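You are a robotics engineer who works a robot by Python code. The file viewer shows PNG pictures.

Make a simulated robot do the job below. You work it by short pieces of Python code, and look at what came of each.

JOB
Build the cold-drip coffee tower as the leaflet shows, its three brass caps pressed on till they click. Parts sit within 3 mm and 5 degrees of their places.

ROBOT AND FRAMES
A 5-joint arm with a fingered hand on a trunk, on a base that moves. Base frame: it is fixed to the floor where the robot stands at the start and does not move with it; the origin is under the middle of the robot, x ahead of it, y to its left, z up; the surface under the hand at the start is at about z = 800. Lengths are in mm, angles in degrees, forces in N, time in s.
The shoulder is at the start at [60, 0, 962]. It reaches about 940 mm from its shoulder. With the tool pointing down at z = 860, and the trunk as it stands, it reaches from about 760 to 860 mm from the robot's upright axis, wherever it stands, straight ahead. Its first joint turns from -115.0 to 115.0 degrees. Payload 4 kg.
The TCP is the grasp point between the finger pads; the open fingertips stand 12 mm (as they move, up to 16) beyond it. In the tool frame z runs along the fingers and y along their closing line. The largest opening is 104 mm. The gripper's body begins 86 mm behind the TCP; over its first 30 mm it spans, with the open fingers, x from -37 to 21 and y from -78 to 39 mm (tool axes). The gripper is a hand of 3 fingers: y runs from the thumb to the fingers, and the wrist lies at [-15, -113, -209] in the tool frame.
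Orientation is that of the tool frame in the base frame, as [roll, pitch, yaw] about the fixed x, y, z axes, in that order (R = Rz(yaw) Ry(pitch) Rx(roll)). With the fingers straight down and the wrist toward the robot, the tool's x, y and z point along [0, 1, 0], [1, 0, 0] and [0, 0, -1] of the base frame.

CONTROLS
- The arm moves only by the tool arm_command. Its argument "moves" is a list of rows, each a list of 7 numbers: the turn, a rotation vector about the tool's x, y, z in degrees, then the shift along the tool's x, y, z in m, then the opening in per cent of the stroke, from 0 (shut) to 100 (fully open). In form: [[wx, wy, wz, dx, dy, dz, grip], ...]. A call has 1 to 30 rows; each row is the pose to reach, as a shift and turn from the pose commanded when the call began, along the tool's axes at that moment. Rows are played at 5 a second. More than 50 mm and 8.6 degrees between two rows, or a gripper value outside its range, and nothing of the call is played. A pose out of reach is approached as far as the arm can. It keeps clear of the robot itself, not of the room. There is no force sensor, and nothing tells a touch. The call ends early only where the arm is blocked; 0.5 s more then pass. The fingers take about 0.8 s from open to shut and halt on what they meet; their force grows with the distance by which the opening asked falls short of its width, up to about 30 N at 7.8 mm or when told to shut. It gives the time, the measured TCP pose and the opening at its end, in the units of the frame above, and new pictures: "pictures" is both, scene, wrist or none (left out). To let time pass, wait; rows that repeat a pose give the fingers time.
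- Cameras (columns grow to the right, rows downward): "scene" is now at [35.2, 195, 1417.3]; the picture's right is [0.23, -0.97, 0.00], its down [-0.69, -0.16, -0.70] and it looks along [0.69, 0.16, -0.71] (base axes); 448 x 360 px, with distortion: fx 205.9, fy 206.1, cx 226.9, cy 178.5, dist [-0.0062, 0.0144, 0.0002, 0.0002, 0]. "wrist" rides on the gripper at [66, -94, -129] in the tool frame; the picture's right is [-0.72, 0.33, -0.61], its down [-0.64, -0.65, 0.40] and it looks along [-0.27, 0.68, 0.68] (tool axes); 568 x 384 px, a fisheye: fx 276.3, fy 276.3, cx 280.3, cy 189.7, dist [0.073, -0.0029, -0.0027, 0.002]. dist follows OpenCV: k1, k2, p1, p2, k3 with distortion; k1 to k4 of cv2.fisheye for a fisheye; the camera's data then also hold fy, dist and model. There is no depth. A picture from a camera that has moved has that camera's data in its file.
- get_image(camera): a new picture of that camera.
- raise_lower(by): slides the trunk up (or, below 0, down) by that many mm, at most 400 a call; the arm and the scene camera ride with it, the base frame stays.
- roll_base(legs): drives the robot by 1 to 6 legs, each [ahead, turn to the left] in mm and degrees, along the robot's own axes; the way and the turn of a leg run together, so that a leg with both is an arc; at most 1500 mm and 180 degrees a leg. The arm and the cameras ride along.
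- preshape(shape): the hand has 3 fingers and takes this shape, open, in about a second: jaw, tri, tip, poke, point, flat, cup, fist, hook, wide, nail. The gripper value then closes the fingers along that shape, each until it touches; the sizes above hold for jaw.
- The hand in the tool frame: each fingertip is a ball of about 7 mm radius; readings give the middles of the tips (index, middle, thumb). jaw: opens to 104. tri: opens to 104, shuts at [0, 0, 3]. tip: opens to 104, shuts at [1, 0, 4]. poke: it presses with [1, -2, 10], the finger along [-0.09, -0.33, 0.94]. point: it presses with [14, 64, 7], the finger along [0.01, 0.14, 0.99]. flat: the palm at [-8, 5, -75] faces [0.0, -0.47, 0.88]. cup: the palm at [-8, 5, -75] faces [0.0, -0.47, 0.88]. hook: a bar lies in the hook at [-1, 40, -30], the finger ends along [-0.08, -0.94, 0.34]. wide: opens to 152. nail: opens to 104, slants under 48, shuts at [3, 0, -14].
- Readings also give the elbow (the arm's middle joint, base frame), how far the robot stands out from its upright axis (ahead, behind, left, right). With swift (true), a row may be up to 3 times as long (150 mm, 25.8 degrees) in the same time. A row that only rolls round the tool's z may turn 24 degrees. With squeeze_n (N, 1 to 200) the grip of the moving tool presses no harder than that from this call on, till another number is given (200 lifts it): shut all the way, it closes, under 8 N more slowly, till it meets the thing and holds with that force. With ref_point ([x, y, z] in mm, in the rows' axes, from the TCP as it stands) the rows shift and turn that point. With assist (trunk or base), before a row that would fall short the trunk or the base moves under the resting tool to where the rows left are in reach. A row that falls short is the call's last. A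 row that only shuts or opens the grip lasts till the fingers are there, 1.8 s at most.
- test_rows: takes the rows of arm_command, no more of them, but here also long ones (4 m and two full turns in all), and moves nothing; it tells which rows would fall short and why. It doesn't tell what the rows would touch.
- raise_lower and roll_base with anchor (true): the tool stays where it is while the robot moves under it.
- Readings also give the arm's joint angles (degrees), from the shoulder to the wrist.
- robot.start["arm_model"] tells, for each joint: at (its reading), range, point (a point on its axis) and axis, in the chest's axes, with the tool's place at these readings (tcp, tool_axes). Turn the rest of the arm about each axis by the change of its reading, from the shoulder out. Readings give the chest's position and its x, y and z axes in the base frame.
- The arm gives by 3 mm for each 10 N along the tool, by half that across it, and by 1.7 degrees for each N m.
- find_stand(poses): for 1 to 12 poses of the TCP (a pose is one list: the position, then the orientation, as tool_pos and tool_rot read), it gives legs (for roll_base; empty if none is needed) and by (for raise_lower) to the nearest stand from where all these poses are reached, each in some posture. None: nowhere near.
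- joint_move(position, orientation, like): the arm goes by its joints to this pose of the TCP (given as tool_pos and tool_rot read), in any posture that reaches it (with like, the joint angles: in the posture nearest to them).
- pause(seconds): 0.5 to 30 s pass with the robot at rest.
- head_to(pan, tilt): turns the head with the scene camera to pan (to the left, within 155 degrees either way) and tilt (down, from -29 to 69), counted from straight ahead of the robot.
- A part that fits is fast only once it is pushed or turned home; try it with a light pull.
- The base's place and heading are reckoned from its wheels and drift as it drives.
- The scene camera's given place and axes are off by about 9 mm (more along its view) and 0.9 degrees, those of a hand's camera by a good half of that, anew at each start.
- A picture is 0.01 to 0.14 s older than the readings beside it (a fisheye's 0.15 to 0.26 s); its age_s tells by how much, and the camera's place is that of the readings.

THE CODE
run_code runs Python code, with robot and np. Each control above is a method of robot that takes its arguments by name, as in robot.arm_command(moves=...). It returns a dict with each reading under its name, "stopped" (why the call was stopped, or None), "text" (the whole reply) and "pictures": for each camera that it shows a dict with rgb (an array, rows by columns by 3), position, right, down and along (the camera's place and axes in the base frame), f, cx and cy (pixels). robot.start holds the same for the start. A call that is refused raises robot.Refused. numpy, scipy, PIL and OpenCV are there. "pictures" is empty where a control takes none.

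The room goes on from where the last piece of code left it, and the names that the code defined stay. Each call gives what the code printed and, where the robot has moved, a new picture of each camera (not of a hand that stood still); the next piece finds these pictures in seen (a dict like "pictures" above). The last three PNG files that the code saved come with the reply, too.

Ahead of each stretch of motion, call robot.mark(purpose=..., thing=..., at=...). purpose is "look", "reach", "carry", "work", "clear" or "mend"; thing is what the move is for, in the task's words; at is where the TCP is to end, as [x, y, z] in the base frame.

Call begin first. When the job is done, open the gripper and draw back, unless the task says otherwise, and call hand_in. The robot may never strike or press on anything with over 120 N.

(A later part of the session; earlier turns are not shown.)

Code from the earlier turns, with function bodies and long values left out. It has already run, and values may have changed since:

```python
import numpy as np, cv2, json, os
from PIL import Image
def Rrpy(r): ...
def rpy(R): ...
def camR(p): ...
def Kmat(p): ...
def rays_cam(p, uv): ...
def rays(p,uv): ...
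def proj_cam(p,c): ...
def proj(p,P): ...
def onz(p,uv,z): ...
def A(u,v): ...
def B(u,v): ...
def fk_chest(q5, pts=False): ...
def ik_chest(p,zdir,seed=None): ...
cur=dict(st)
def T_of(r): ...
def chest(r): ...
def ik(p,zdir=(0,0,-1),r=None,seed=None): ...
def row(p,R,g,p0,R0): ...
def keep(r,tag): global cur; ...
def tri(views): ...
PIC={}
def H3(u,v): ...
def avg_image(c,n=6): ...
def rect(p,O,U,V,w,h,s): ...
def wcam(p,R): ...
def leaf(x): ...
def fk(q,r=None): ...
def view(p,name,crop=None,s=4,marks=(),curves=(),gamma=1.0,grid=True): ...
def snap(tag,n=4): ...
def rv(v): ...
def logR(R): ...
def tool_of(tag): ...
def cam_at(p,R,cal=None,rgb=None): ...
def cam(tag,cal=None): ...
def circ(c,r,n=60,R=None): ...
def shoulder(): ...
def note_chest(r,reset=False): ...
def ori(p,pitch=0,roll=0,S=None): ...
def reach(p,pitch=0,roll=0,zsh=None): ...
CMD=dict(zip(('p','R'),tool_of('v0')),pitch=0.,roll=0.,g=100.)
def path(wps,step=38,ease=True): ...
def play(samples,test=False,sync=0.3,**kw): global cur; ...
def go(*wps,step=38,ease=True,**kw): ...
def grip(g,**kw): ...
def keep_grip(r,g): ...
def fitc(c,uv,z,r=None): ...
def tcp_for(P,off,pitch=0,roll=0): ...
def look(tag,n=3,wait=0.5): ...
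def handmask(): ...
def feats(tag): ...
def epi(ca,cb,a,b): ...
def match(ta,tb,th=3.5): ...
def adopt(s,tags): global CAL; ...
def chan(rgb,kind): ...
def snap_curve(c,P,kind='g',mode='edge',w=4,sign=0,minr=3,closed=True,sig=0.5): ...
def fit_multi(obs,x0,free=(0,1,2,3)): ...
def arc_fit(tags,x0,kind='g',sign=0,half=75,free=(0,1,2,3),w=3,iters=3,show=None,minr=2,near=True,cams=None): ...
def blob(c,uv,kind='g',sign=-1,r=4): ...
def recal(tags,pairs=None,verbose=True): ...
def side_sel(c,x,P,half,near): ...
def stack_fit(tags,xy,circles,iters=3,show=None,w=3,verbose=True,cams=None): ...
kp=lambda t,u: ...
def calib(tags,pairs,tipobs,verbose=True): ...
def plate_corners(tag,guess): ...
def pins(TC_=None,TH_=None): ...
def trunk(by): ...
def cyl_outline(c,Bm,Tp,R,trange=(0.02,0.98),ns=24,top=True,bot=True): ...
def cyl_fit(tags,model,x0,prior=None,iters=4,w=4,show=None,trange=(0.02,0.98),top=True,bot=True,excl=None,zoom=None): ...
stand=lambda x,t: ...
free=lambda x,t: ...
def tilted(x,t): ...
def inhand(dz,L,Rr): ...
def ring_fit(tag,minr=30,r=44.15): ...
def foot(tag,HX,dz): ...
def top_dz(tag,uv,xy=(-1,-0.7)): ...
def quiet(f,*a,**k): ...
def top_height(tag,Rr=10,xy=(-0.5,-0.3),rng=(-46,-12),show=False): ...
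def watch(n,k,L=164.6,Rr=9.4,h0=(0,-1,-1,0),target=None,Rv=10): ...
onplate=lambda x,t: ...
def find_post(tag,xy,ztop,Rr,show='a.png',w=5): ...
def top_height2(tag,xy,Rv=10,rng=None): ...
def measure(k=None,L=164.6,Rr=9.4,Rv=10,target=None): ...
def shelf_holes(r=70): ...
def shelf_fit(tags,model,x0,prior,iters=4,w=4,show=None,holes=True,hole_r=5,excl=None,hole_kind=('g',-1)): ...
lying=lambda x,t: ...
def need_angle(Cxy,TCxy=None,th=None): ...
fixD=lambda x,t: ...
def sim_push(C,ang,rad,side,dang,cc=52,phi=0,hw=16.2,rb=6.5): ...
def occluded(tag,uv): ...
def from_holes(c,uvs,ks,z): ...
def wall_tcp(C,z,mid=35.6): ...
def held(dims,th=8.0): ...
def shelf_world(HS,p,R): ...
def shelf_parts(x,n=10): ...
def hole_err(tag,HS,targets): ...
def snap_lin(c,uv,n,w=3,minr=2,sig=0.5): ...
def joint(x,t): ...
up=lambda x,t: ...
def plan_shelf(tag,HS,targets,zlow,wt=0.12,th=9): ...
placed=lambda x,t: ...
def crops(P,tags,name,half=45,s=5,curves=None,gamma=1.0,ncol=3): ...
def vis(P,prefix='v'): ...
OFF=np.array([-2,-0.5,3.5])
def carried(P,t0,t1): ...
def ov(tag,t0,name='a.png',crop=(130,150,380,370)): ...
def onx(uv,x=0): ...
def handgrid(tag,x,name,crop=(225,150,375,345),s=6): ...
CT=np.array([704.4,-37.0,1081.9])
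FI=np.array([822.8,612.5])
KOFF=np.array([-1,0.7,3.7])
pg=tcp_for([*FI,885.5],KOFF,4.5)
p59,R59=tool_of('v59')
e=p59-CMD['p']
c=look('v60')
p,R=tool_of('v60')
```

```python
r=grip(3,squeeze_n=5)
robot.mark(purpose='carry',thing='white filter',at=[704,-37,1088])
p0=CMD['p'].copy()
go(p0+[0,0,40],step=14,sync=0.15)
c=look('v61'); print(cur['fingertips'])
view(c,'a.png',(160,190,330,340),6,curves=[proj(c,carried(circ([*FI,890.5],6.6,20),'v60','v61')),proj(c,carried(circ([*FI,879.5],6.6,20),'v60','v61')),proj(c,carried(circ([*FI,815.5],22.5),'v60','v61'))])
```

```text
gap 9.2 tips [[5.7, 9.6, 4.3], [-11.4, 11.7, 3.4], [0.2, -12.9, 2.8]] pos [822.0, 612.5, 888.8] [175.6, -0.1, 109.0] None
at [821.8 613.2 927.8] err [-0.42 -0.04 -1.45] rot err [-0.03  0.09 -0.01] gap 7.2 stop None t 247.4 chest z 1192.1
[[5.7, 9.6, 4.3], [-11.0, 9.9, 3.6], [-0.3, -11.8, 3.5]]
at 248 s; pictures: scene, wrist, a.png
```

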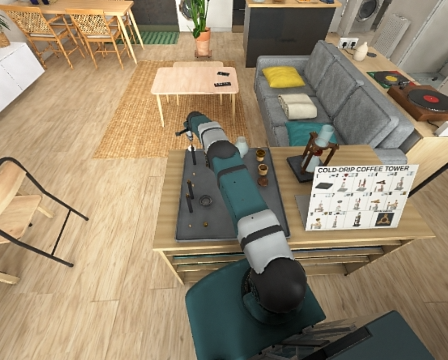

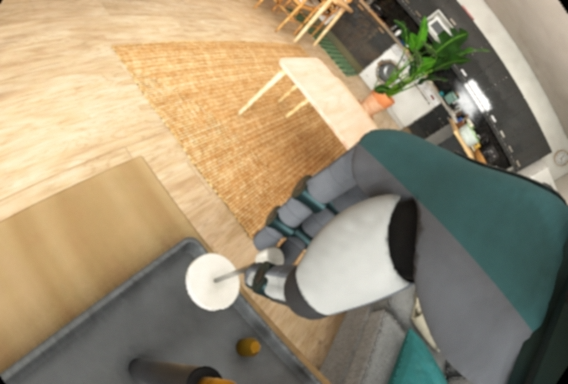

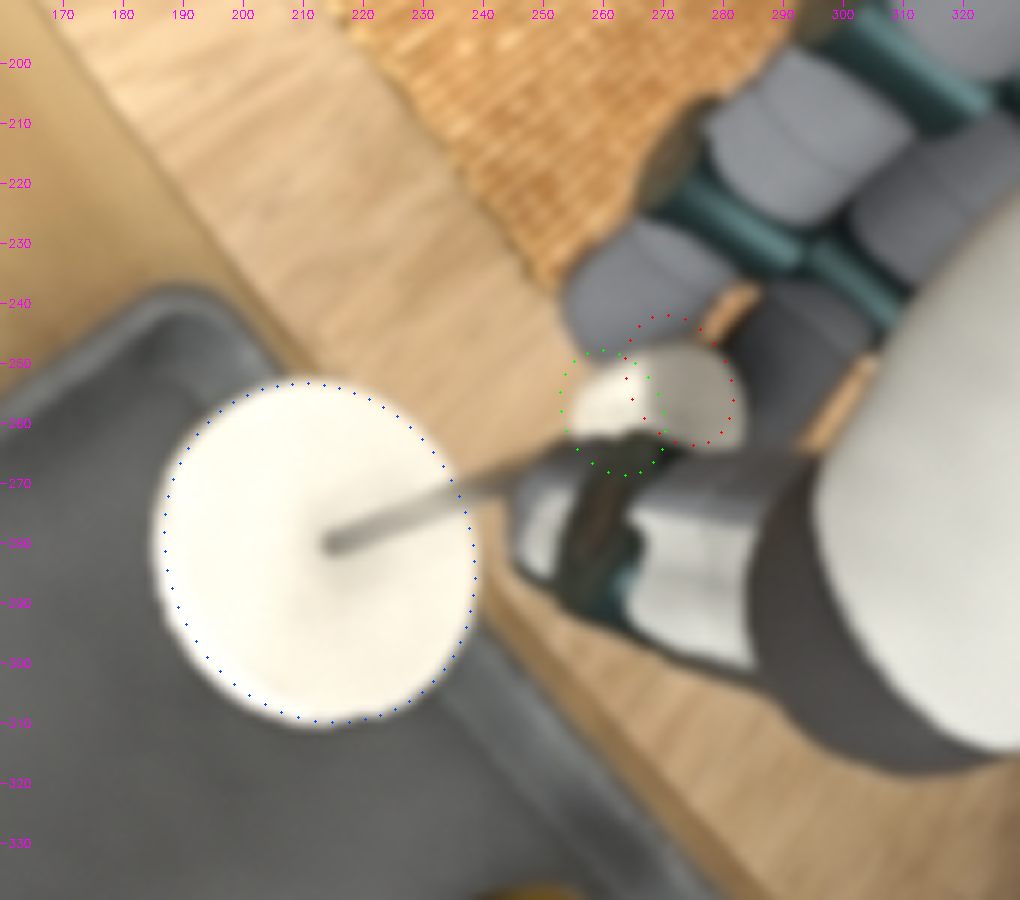

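```python
p60,R60=tool_of('v60')
DO=(np.r_[FI,808.6]-p60)@R60; print(DO)
pt=tcp_for(CT+[0,0,10],DO,4.5); print(pt)
go(dict(p=CMD['p']+[-3,-5,95]),dict(p=[790,430,1110]),dict(p=[735,110,1200]),dict(p=pt+[0,6,22]),dict(p=pt),sync=0.15)
c=look('v62')
def disc_fit(tag,z,xy0,r=22.5):
    return stack_fit([tag],xy0,[dict(z=z+6.9,r=r+0.1,near=False,half=90,kind='g',sign=1,fz=False,fr=False),dict(z=z,r=r-0.6,near=True,half=60,kind='g',sign=1,fz=False,fr=False)])[0]
D=carried(np.r_[FI,808.6],'v60','v62'); print(D, disc_fit('v62',D[2],D[:2]))
view(c,'a.png',(150,200,320,350),6,curves=[proj(c,circ(CT,27.4)),proj(c,circ(CT,25)),proj(c,carried(circ([*FI,815.5],22.5),'v60','v62'))])
```

```text
[ 0.02 -4.23 79.72]
[ 702.65  -35.96 1171.7 ]
at [ 702.6  -35.3 1172.1] err [-0.05  0.66  0.4 ] rot err [-0.03  0.14  0.11] gap 8.5 stop None t 253.1 chest z 1192.1
xy [700.66 -37.43] [(1098.6, 22.6), (1091.7, 21.9)] rms 0.23 [(0, 'v62', 25), (1, 'v62', 20)]
[ 702.48  -37.04 1091.66] [700.66 -37.43]
at 254 s; pictures: scene, wrist, a.png
```

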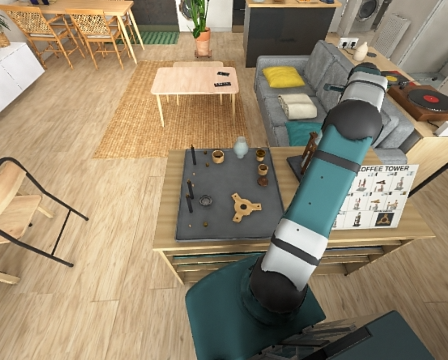

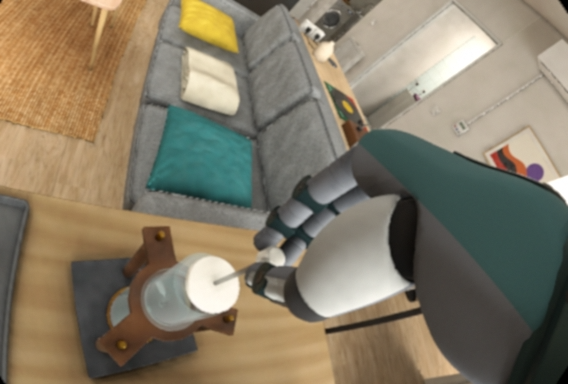

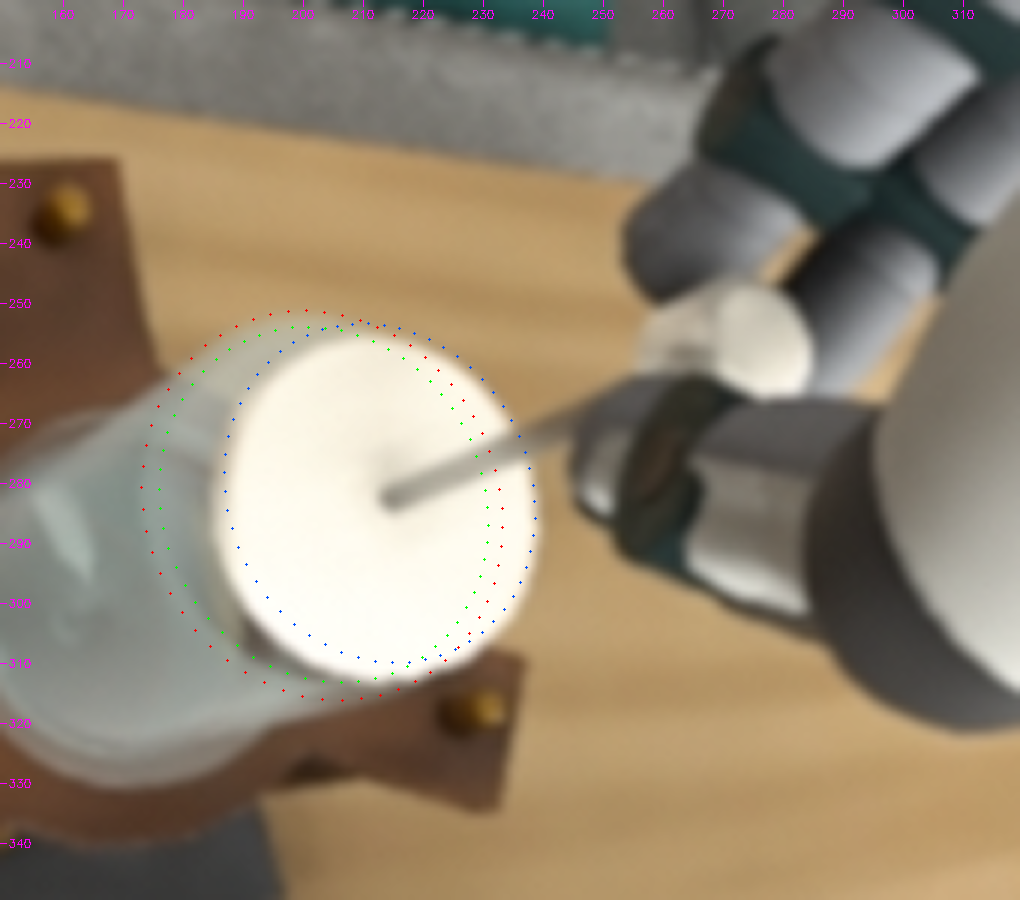

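```python
Dxy=np.array([700.66,-37.43])
def notdisc(t,u):
    poly=proj(cam(t),circ([*Dxy,1096],26)).astype(np.float32)
    return np.array([cv2.pointPolygonTest(poly,(float(a),float(b)),False)<0 for a,b in u])
xy,cs=stack_fit(['v62'],CT[:2],[dict(z=1081.9,r=27.4,near=False,half=110,kind='c',sign=1,fr=False,fz=False,keep=notdisc),dict(z=996.9,r=33.5,near=True,half=90,kind='c',sign=1,fr=False,fz=False)],show='b.png',w=2.5)
```

```text
xy [703.43 -37.07] [(1081.9, 27.4), (996.9, 33.5)] rms 0.54 [(0, 'v62', 9), (1, 'v62', 30)]
at 254 s; pictures: b.png
```

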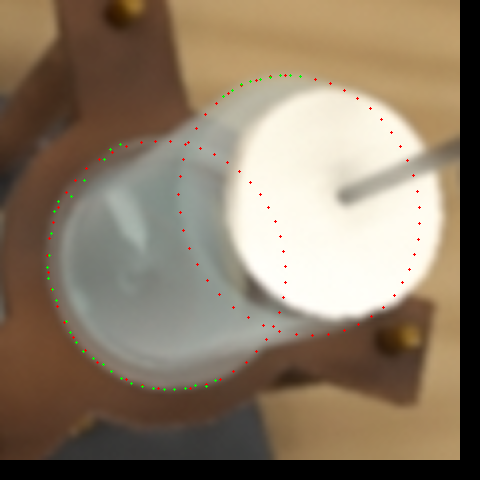

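```python
p0=CMD['p'].copy(); d=np.r_[xy-Dxy,0]; print(d)
go(dict(p=p0+d+[0,0,-4]),dict(p=p0+d+[0,0,-30]),step=7,sync=0)
c=look('v63')
D=carried(np.r_[FI,808.6],'v60','v63'); print(D, cur['fingertips'])
view(c,'a.png',(150,200,320,350),6,curves=[proj(c,circ(CT,27.4)),proj(c,circ(CT,25)),proj(c,carried(circ([*FI,815.5],22.5),'v60','v63'))])
```

```text
[2.77 0.36 0.  ]
at [ 705.4  -36.9 1141.9] err [-0.01 -1.41  0.14] rot err [ 0.05  0.09 -0.03] gap 8.5 stop None t 255.2 chest z 1192.1
[ 706.29  -37.75 1062.31] [[5.4, 9.2, 4.2], [-11.0, 9.9, 3.6], [-0.3, -11.8, 3.5]]
at 256 s; pictures: scene, wrist, a.png
```

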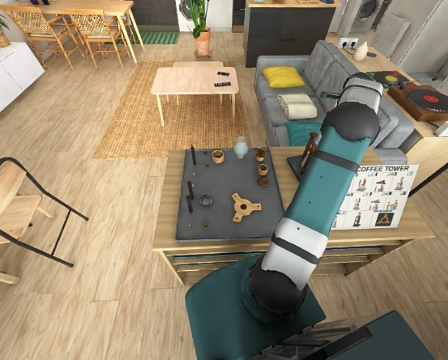

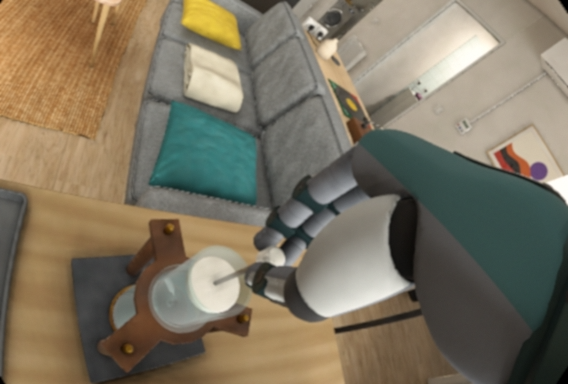

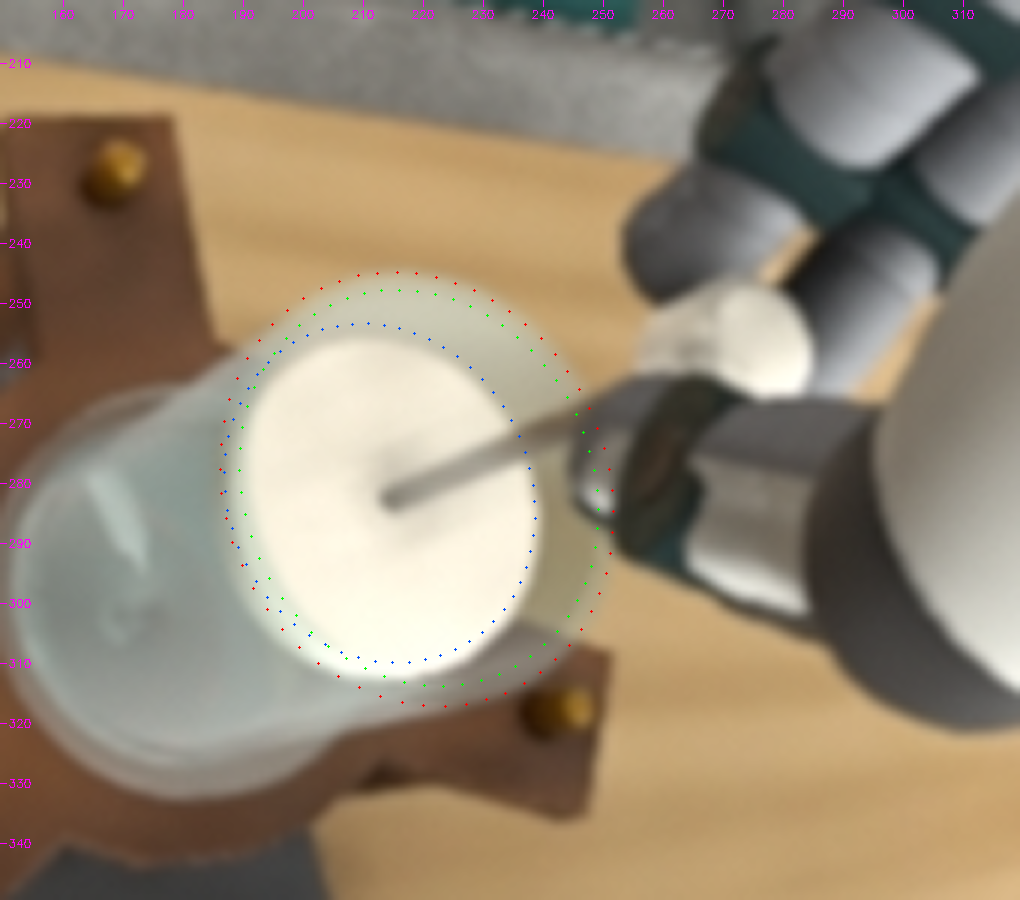

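```python
p0=CMD['p'].copy()
go(dict(p=p0+[-0.5,0.8,-53.5]),step=14,sync=0)
c=look('v64')
D=carried(np.r_[FI,808.6],'v60','v64'); print(D, cur['fingertips'])
view(c,'a.png',(170,190,340,340),6,curves=[proj(c,circ(CT,27.4)),proj(c,circ(CT,25)),proj(c,carried(circ([*FI,815.5],22.5),'v60','v64'))])
```

```text
at [ 703.8  -35.1 1087.9] err [-1.11 -0.41 -0.36] rot err [-0.   -0.    0.04] gap 8.6 stop None t 257.4 chest z 1192.1
[ 705.34  -35.47 1008.04] [[5.4, 9.2, 4.2], [-11.0, 9.2, 3.6], [-0.3, -11.8, 3.5]]
at 258 s; pictures: scene, wrist, a.png
```

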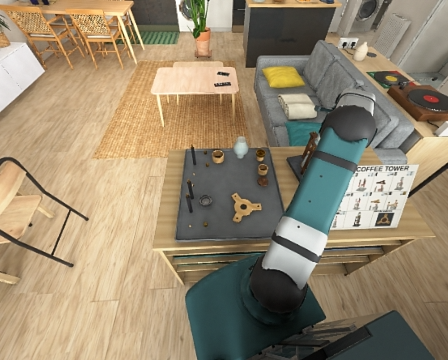

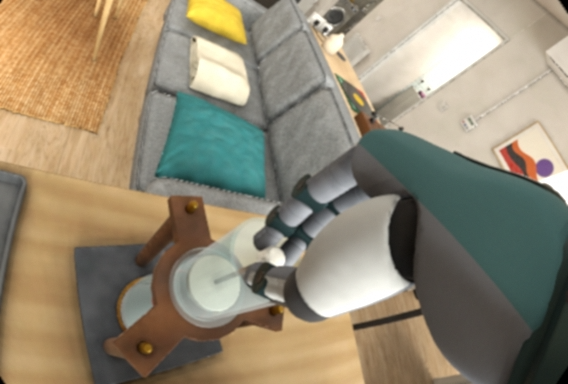

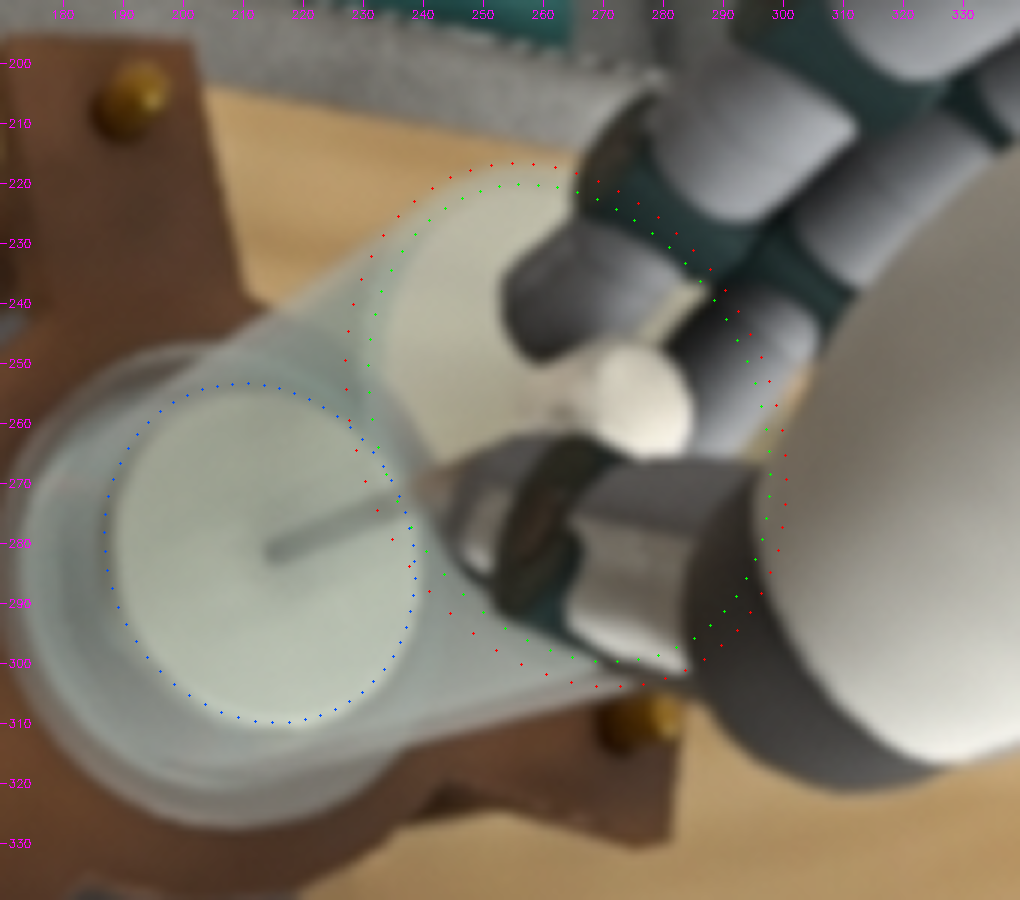

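```python
p0=CMD['p'].copy()
go(dict(p=p0+[0.2,-0.8,-3.5]),ease=False,sync=0)
robot.mark(purpose='clear',thing='white filter',at=(p0+[0,0,35]).tolist())
r=grip(13,squeeze_n=200)
go(dict(p=p0+[0,0,35],g=20),step=20,sync=0.15)
c=look('v65')
view(c,'a.png',(150,190,320,340),6,curves=[proj(c,circ(CT,27.4)),proj(c,circ([*CT[:2],1002],22.5)),proj(c,circ([*CT[:2],1077],6.6,20))])
```

```text
at [ 704.   -35.  1084.8] err [-1.11  0.49  0.04] rot err [-0.   -0.    0.08] gap 8.6 stop None t 258.4 chest z 1192.1
gap 11.1 tips [[5.9, 12.0, 4.2], [-11.0, 10.6, 2.2], [-0.4, -14.2, 2.9]] pos [703.8, -35.0, 1085.1] [175.4, 0.0, 58.9] None
at [ 703.   -34.8 1125.3] err [-1.91 -0.11  2.04] rot err [-0.05 -0.09  0.04] gap 18.5 stop None t 260.6 chest z 1192.1
at 261 s; pictures: scene, wrist, a.png
```

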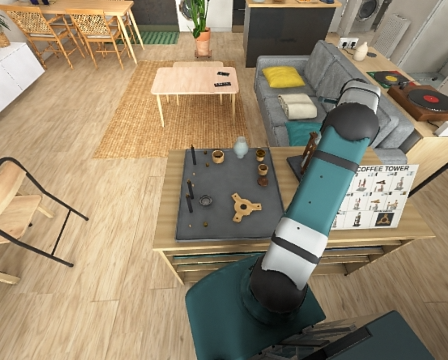

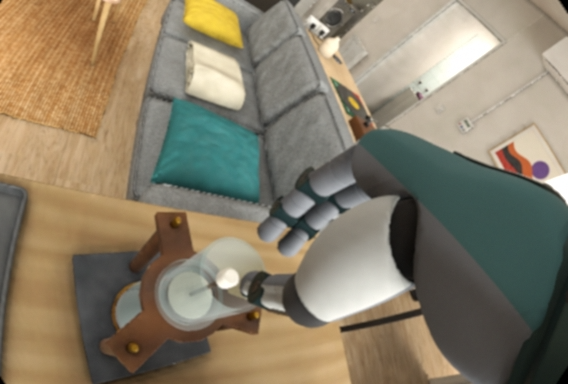

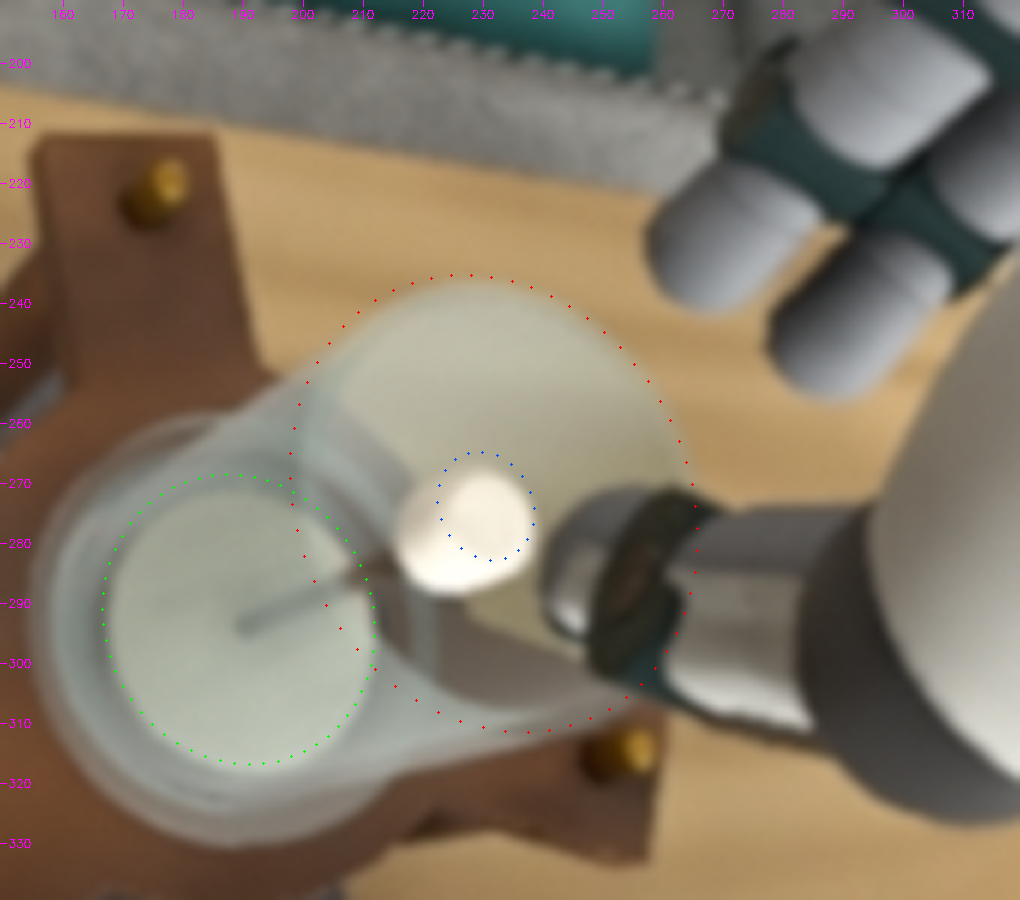

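```python
L=vis(np.array([515,525,818.]))
for o in L: print(o)
```

```text
('v0', 461, [81, 364], [554.0, 573.0, 1276.0])
('v1', 287, [67, 369], [554.0, 546.0, 1102.0])
('v2', 216, [93, 365], [530.0, 550.0, 1032.0])
('v2b', 216, [93, 366], [530.0, 551.0, 1032.0])
('v3', 252, [134, 344], [494.0, 563.0, 1067.0])
('v4', 216, [141, 346], [494.0, 562.0, 1031.0])
('v23', 265, [148, 378], [500.0, 592.0, 1075.0])
('v42', 187, [74, 248], [489.0, 490.0, 1000.0])
at 261 s; pictures: none, as the robot has not moved
```

```python
crops([515,525,818.],['v0','v2','v3','v4','v42','v1'],'a.png',half=60,s=5,gamma=0.7)
import os; print([f for f in os.listdir('.') if f.endswith('.png')])
print([t for t in PIC if not t.startswith('v') and not t.startswith('w')])
```

```text
['a.png', 'c.png', 'scene_now.png', 'b.png']
['back', 'A1']
at 261 s; pictures: a.png
```

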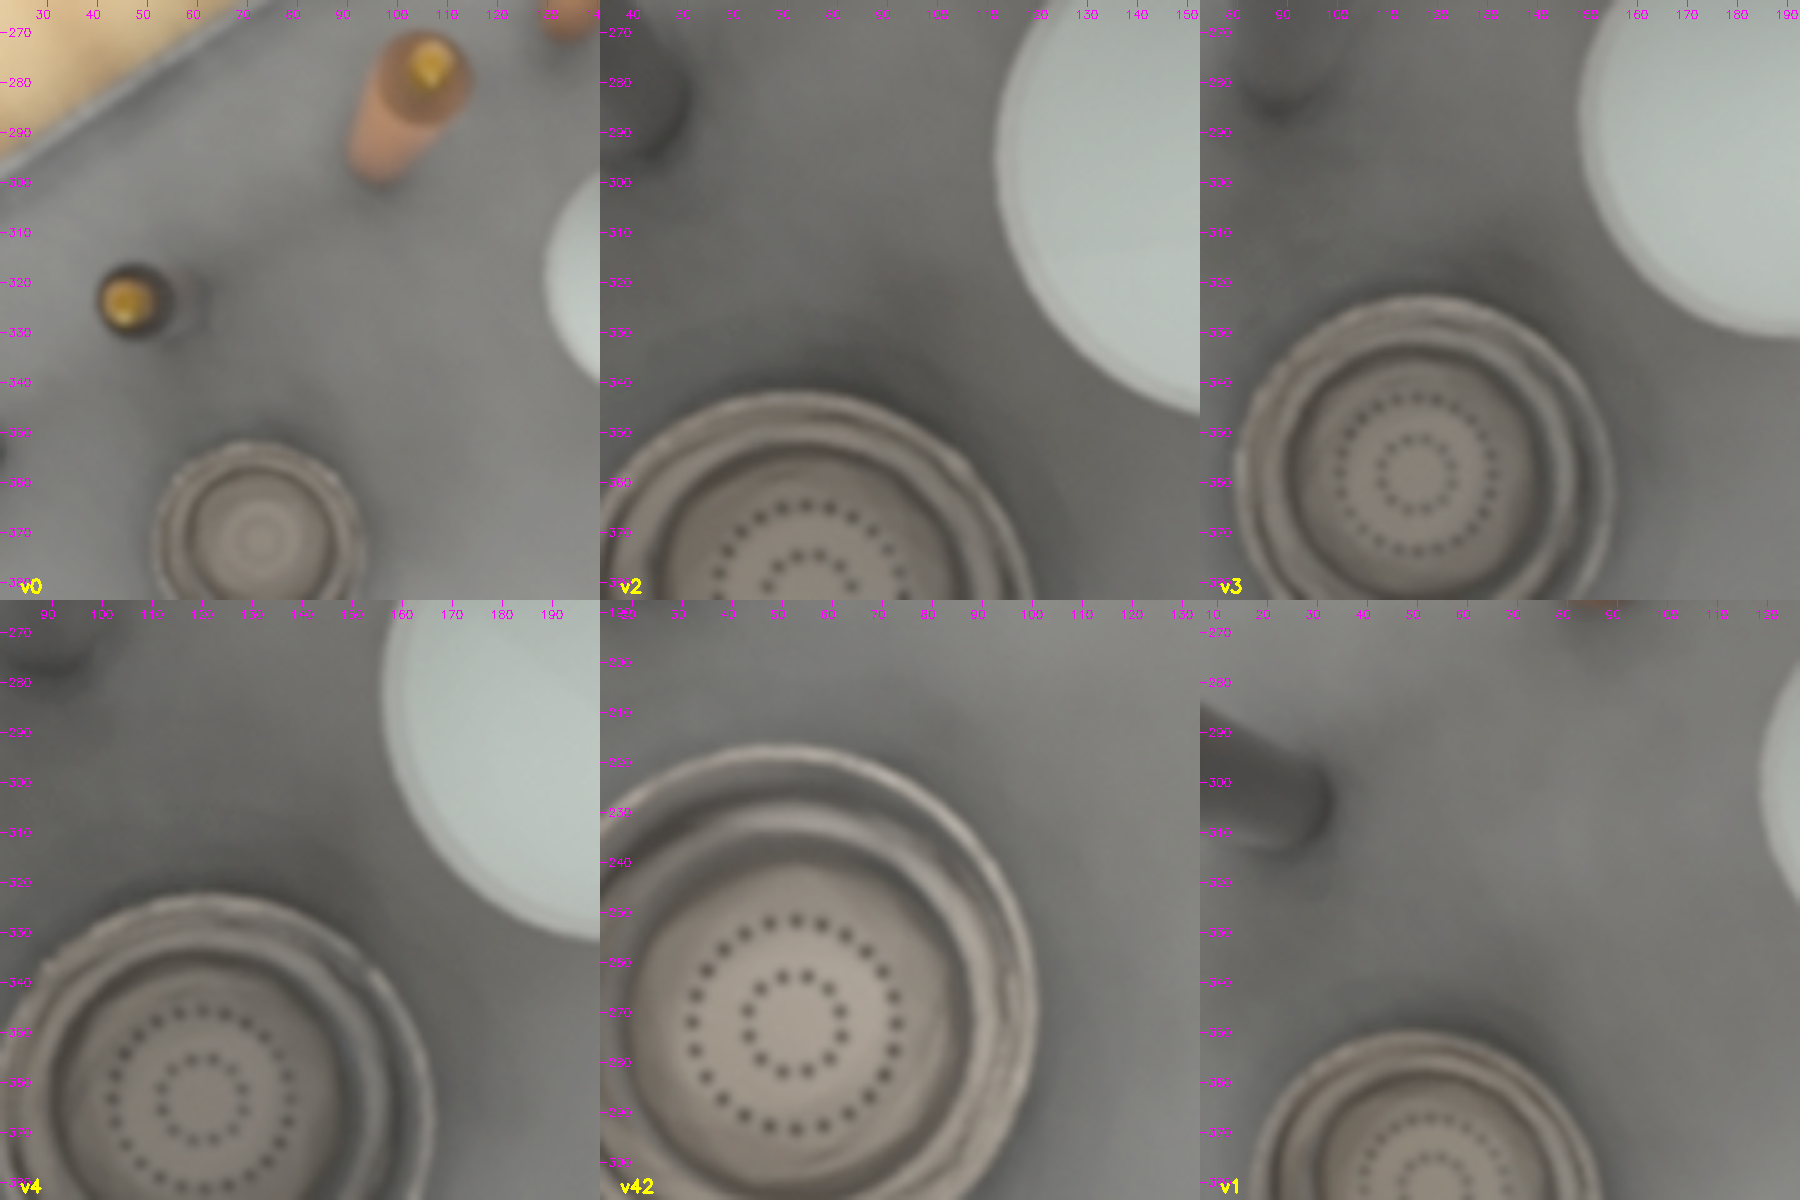

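```python
b=tri([(cam('v42'),[52.6,272.3]),(cam('v4'),[119.8,363.5]),(cam('v3'),[115.5,358.3]),(cam('v0'),[72.3,371.8])]); print('floor centre',b)
xy,cs=stack_fit(['v42','v4','v3','v2','v0'],b[:2],[dict(z=826,r=32,near=False,half=180,kind='y',sign=1)],show='b.png',w=5)
xy,cs=stack_fit(['v42','v4','v3','v2','v0'],xy,[dict(z=cs[0]['z'],r=cs[0]['r'],near=False,half=180,kind='g',sign=1),dict(z=817,r=24,near=False,half=180,kind='g',sign=-1)],show='a.png',w=3)
for P in [(446,591),(521,592)]:
    print(P,[(o[0],o[1]) for o in vis(np.array([*P,870.]))])
```

```text
floor centre [496.46 523.92 807.81]
xy [496.6  523.91] [(826.5, 29.3)] rms 0.6 [(0, 'v42', 64), (0, 'v4', 37), (0, 'v3', 36), (0, 'v2', 33), (0, 'v0', 45)]
xy [496.6  523.85] [(826.1, 29.2), (815.2, 22.0)] rms 0.55 [(0, 'v42', 65), (0, 'v4', 44), (0, 'v3', 50), (0, 'v2', 34), (0, 'v0', 41), (1, 'v42', 57), (1, 'v4', 49), (1, 'v3', 55), (1, 'v2', 33), (1, 'v0', 47)]
(446, 591) [('v22', 212), ('v23', 211), ('v37', 330), ('v38', 264)]
(521, 592) [('v0', 407), ('v1', 238), ('v2', 167), ('v2b', 167), ('v3', 200), ('v4', 165), ('v17', 285), ('v18', 211), ('v19', 211), ('v20', 211), ('v21', 211), ('v22', 205), ('v23', 205), ('v24', 209), ('v25', 253), ('v37', 375), ('v42', 168)]
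at 261 s; pictures: none, as the robot has not moved
```

```python
DP={}
for nm,P,tg in [('A',(521,592),['v2','v4','v18','v22','v42']),('B',(446,591),['v22','v23','v38'])]:
    x=cyl_fit(tg,lambda x,t:(np.r_[x[:2],808.6],np.r_[x[:2],x[2]],x[3]),[*P,931.3,8.3],prior=np.array([15,15,2,1]),w=8); DP[nm]=x[:2]
DI=np.array([496.6,523.9])
pg=tcp_for([*DI,820],OFF); R=ori(pg)
for nm in DP: print(nm,DP[nm],(np.r_[DP[nm],953]-pg)@R)
robot.mark(purpose='reach',thing='perforated metal dish',at=pg.tolist())
go(dict(p=[690,70,1135],pitch=3,g=30),dict(p=[560,400,1030],pitch=0,g=70),dict(p=pg+[3,-22,150],g=78),dict(p=pg+[0,-4,55],g=78),sync=0.15)
c=look('v66')
view(c,'a.png',s=2,curves=[proj(c,circ([*DI,826.3],29.5)),proj(c,circ([*DI,808.6],23.5))])
```

```text
fit [520.25 591.34 933.34   8.2 ] rms 0.86 [23, 16, 18, 3, 0, 15, 24, 17, 6, 6, 22, 6, 13, 0, 2, 19, 14, 18, 6, 6, 24, 7, 20, 0, 0]
fit [446.62 590.32 931.3    7.84] rms 0.74 [15, 10, 20, 0, 0, 16, 12, 20, 0, 0, 7, 0, 5, 0, 0]
A [520.25 591.34] [  51.78   46.56 -129.5 ]
B [446.62 590.32] [  78.25  -22.16 -129.5 ]
at [496.2 522.7 877.4] err [-0.12  0.76 -1.1 ] rot err [ 0.08  0.35 -0.21] gap 84.2 stop None t 265.7 chest z 1192.1
at 266 s; pictures: scene, wrist, a.png
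```

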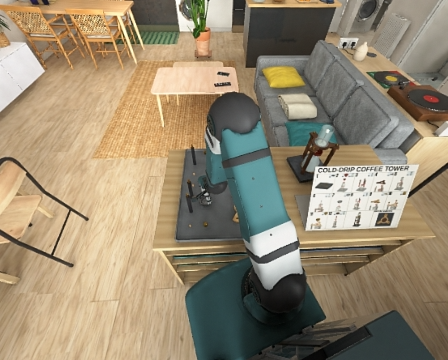

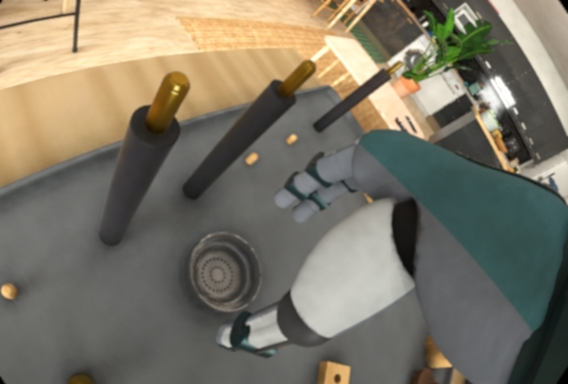

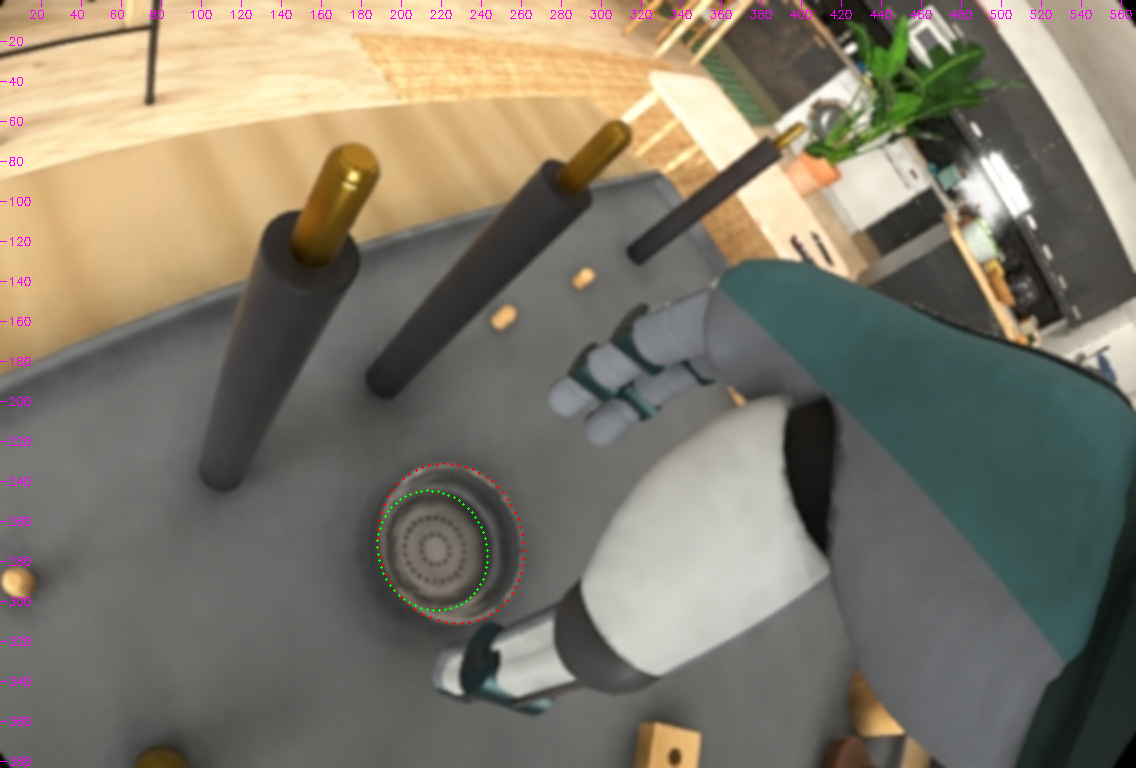

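```python
xy,cs=stack_fit(['v66','v42','v4'],DI,[dict(z=826.3,r=29.5,near=False,half=120,kind='g',sign=1),dict(z=815.2,r=22,near=False,half=100,kind='g',sign=-1)],w=2)
a=view(cam('v66'),None,(175,220,275,320),8,gamma=0.6)
b=view(cam('v66'),None,(175,220,275,320),8,gamma=0.6,curves=[proj(c,circ([*xy,cs[0]['z']],cs[0]['r'])),proj(c,circ([*xy,816],cs[0]['r'])),proj(c,circ([*xy,808.6],23.5))])
Image.fromarray(np.hstack([a,b])).save('a.png')
for nm,P,tg in [('A',DP['A'],['v66','v4','v18']),('B',DP['B'],['v66','v22','v38']),('C',(745.3,594.3),['v66','v53','v54','v59'])]:
    x=cyl_fit(tg,lambda x,t:(np.r_[x[:2],808.6],np.r_[x[:2],x[2]],x[3]),[*P,931.3,8.1],prior=np.array([15,15,2,1]),w=3); DP[nm]=x[:2]
```

```text
xy [496.33 523.93] [(827.6, 29.1), (815.5, 22.1)] rms 0.2 [(0, 'v66', 39), (0, 'v42', 40), (0, 'v4', 20), (1, 'v66', 40), (1, 'v42', 28), (1, 'v4', 18)]
fit [520.61 591.73 932.34   8.25] rms 0.85 [24, 24, 20, 6, 6, 16, 24, 15, 6, 6, 22, 21, 18, 6, 6]
fit [445.28 590.29 933.5    8.19] rms 0.74 [24, 24, 20, 6, 6, 14, 9, 20, 0, 0, 10, 0, 5, 0, 0]
fit [745.45 595.   931.46   8.19] rms 0.86 [24, 24, 20, 6, 6, 24, 23, 20, 6, 6, 24, 24, 20, 6, 6, 0, 24, 19, 0, 3]
at 266 s; pictures: a.png
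```

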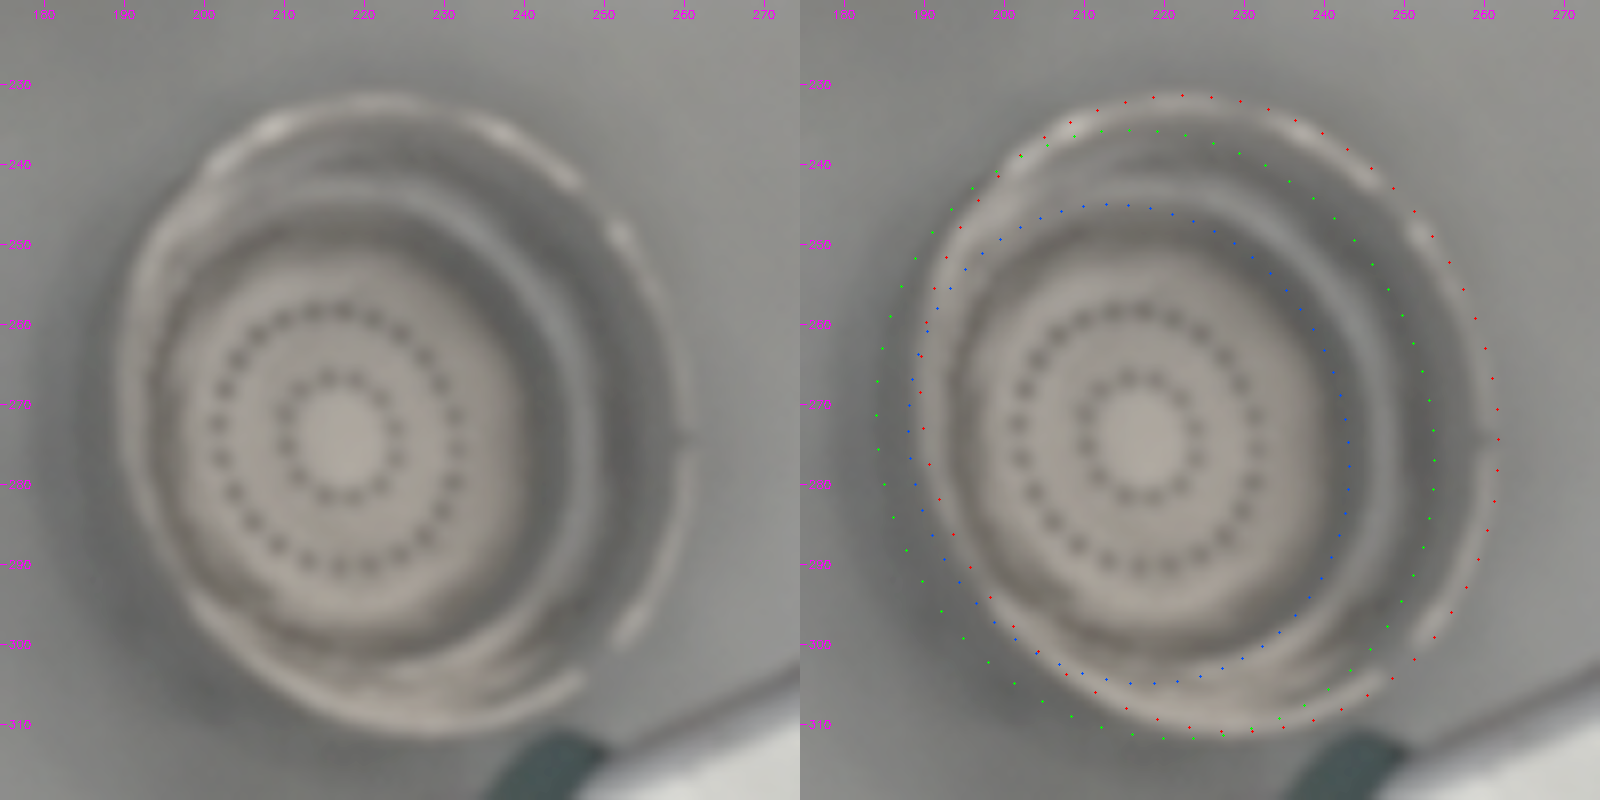

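```python
DI=xy.copy()
pg=tcp_for([*DI,820.7],[-2,0.3,3.6]); p66,R66=tool_of('v66'); e=p66-CMD['p']; print(e)
robot.mark(purpose='reach',thing='perforated metal dish',at=pg.tolist())
go(dict(p=pg-0.6*e,g=72),step=22,sync=0)
r=grip(47,squeeze_n=10)
c=look('v67'); print(cur['fingertips'],tool_of('v67')[0])
view(c,'a.png',(190,180,350,330),6,gamma=0.7,curves=[proj(c,circ([*DI,827.6],29.2)),proj(c,circ([*DI,809.5],13.5,24))])
```

```text
[ 0.22 -0.15 -0.71]
at [497.4 525.5 823.1] err [ 2.23 -0.26 -1.62] rot err [ 0.15  0.17 -0.29] gap 74.8 stop None t 267.6 chest z 1192.1
gap 51.4 tips [[5.7, 32.9, 3.9], [-11.0, 31.1, 3.5], [0.2, -33.5, 3.0]] pos [497.4, 525.6, 823.3] [-179.9, -0.2, 111.7] None
[[6.5, 31.7, 3.7], [-10.2, 31.7, 4.0], [-0.5, -34.4, 3.5]] [496.41 525.03 823.37]
at 269 s; pictures: scene, wrist, a.png
```

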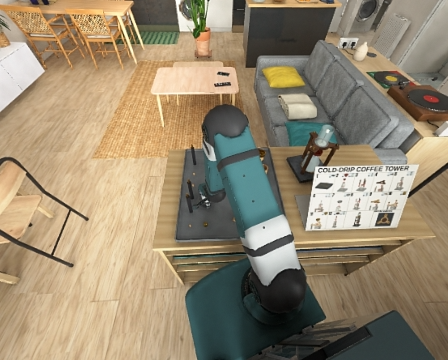

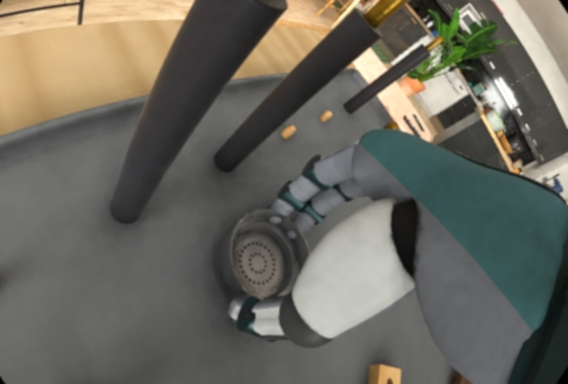

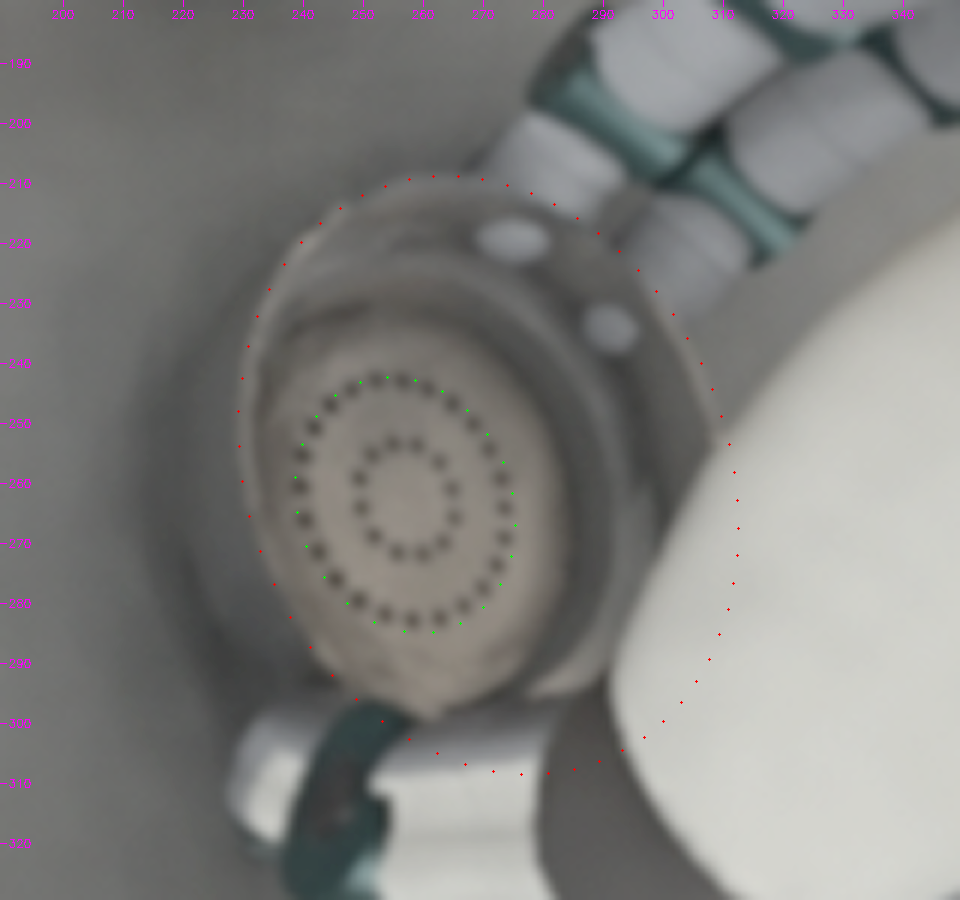

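```python
p67,R67=tool_of('v67'); DO=(np.r_[DI,815.8]-p67)@R67; print(DO)
pt=tcp_for(CT,DO); print(pt)
robot.mark(purpose='carry',thing='perforated metal dish',at=pt.tolist())
p0=CMD['p'].copy()
go(p0+[0,-3,50],p0+[20,-50,170],[640,200,1120],pt+[-3,15,55],pt+[0,0,24],sync=0.15)
c=look('v68'); print(cur['fingertips'])
view(c,'a.png',(150,190,330,350),6,gamma=0.8,curves=[proj(c,circ(CT,27.4)),proj(c,carried(circ([*DI,827.6],29.2),'v67','v68')),proj(c,carried(circ([*DI,809.5],13,24),'v67','v68')),proj(c,circ([*CT[:2],996.9],33.5))])
print(carried(np.r_[DI,815.8],'v67','v68'))
```

```text
[-1.01 -0.49  7.57]
[ 705.34  -36.38 1089.47]
at [ 704.9  -38.1 1113.6] err [-0.44 -1.72  0.13] rot err [-0.05 -0.09 -0.07] gap 50.7 stop None t 274.3 chest z 1192.1
[[6.5, 31.7, 3.7], [-10.2, 31.7, 4.0], [-0.5, -34.4, 3.5]]
[ 703.26  -38.33 1106.93]
at 275 s; pictures: scene, wrist, a.png
```

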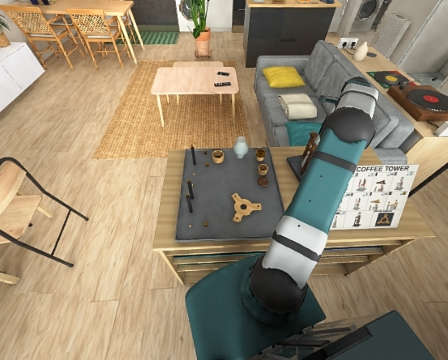

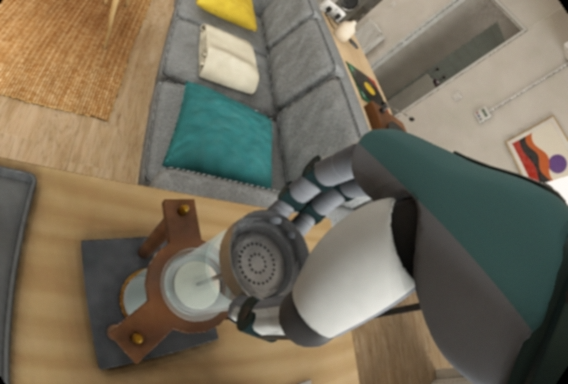

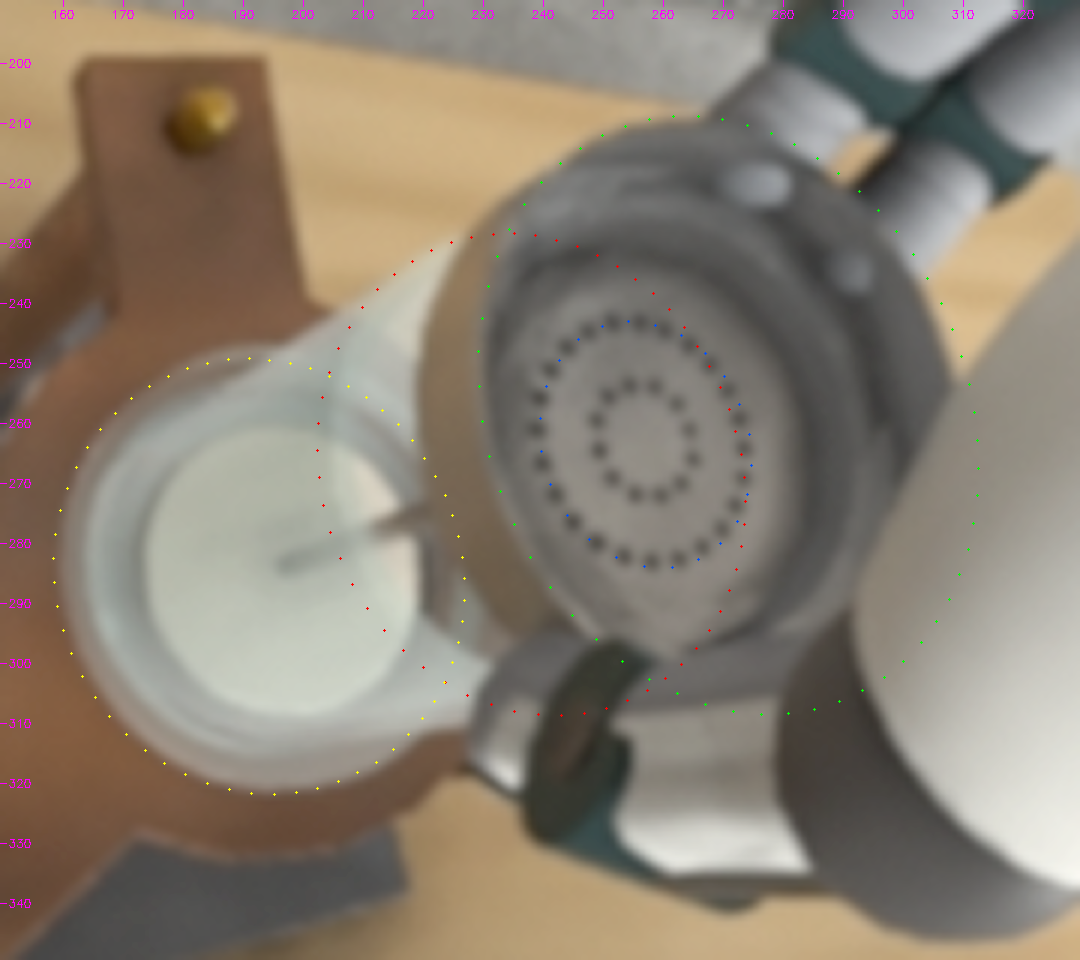

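```python
f=carried(np.r_[DI,815.8],'v67','v68'); d=CT-f; p0=CMD['p'].copy(); print(d)
go(p0+[d[0],d[1],d[2]+11],step=8,ease=False,sync=0)
c=look('v69'); f=carried(np.r_[DI,815.8],'v67','v69'); print(f)
xy,cs=stack_fit(['v69'],CT[:2],[dict(z=996.9,r=33.5,near=True,half=90,kind='c',sign=1,fr=False,fz=False)],w=2.5)
view(c,'a.png',(150,190,330,350),6,gamma=0.8,curves=[proj(c,circ(CT,27.4)),proj(c,carried(circ([*DI,827.6],29.2),'v67','v69')),proj(c,carried(circ([*DI,809.5],13,24),'v67','v69')),proj(c,circ([*CT[:2],996.9],33.5))])
```

```text
[  1.14   1.33 -25.03]
at [ 704.8  -35.5 1099.3] err [-1.61 -0.19 -0.16] rot err [-0.1  -0.17 -0.18] gap 50.7 stop None t 275.6 chest z 1192.1
[ 703.73  -36.69 1091.6 ]
xy [704.43 -37.2 ] [(996.9, 33.5)] rms 0.38 [(0, 'v69', 35)]
at 276 s; pictures: scene, wrist, a.png
```

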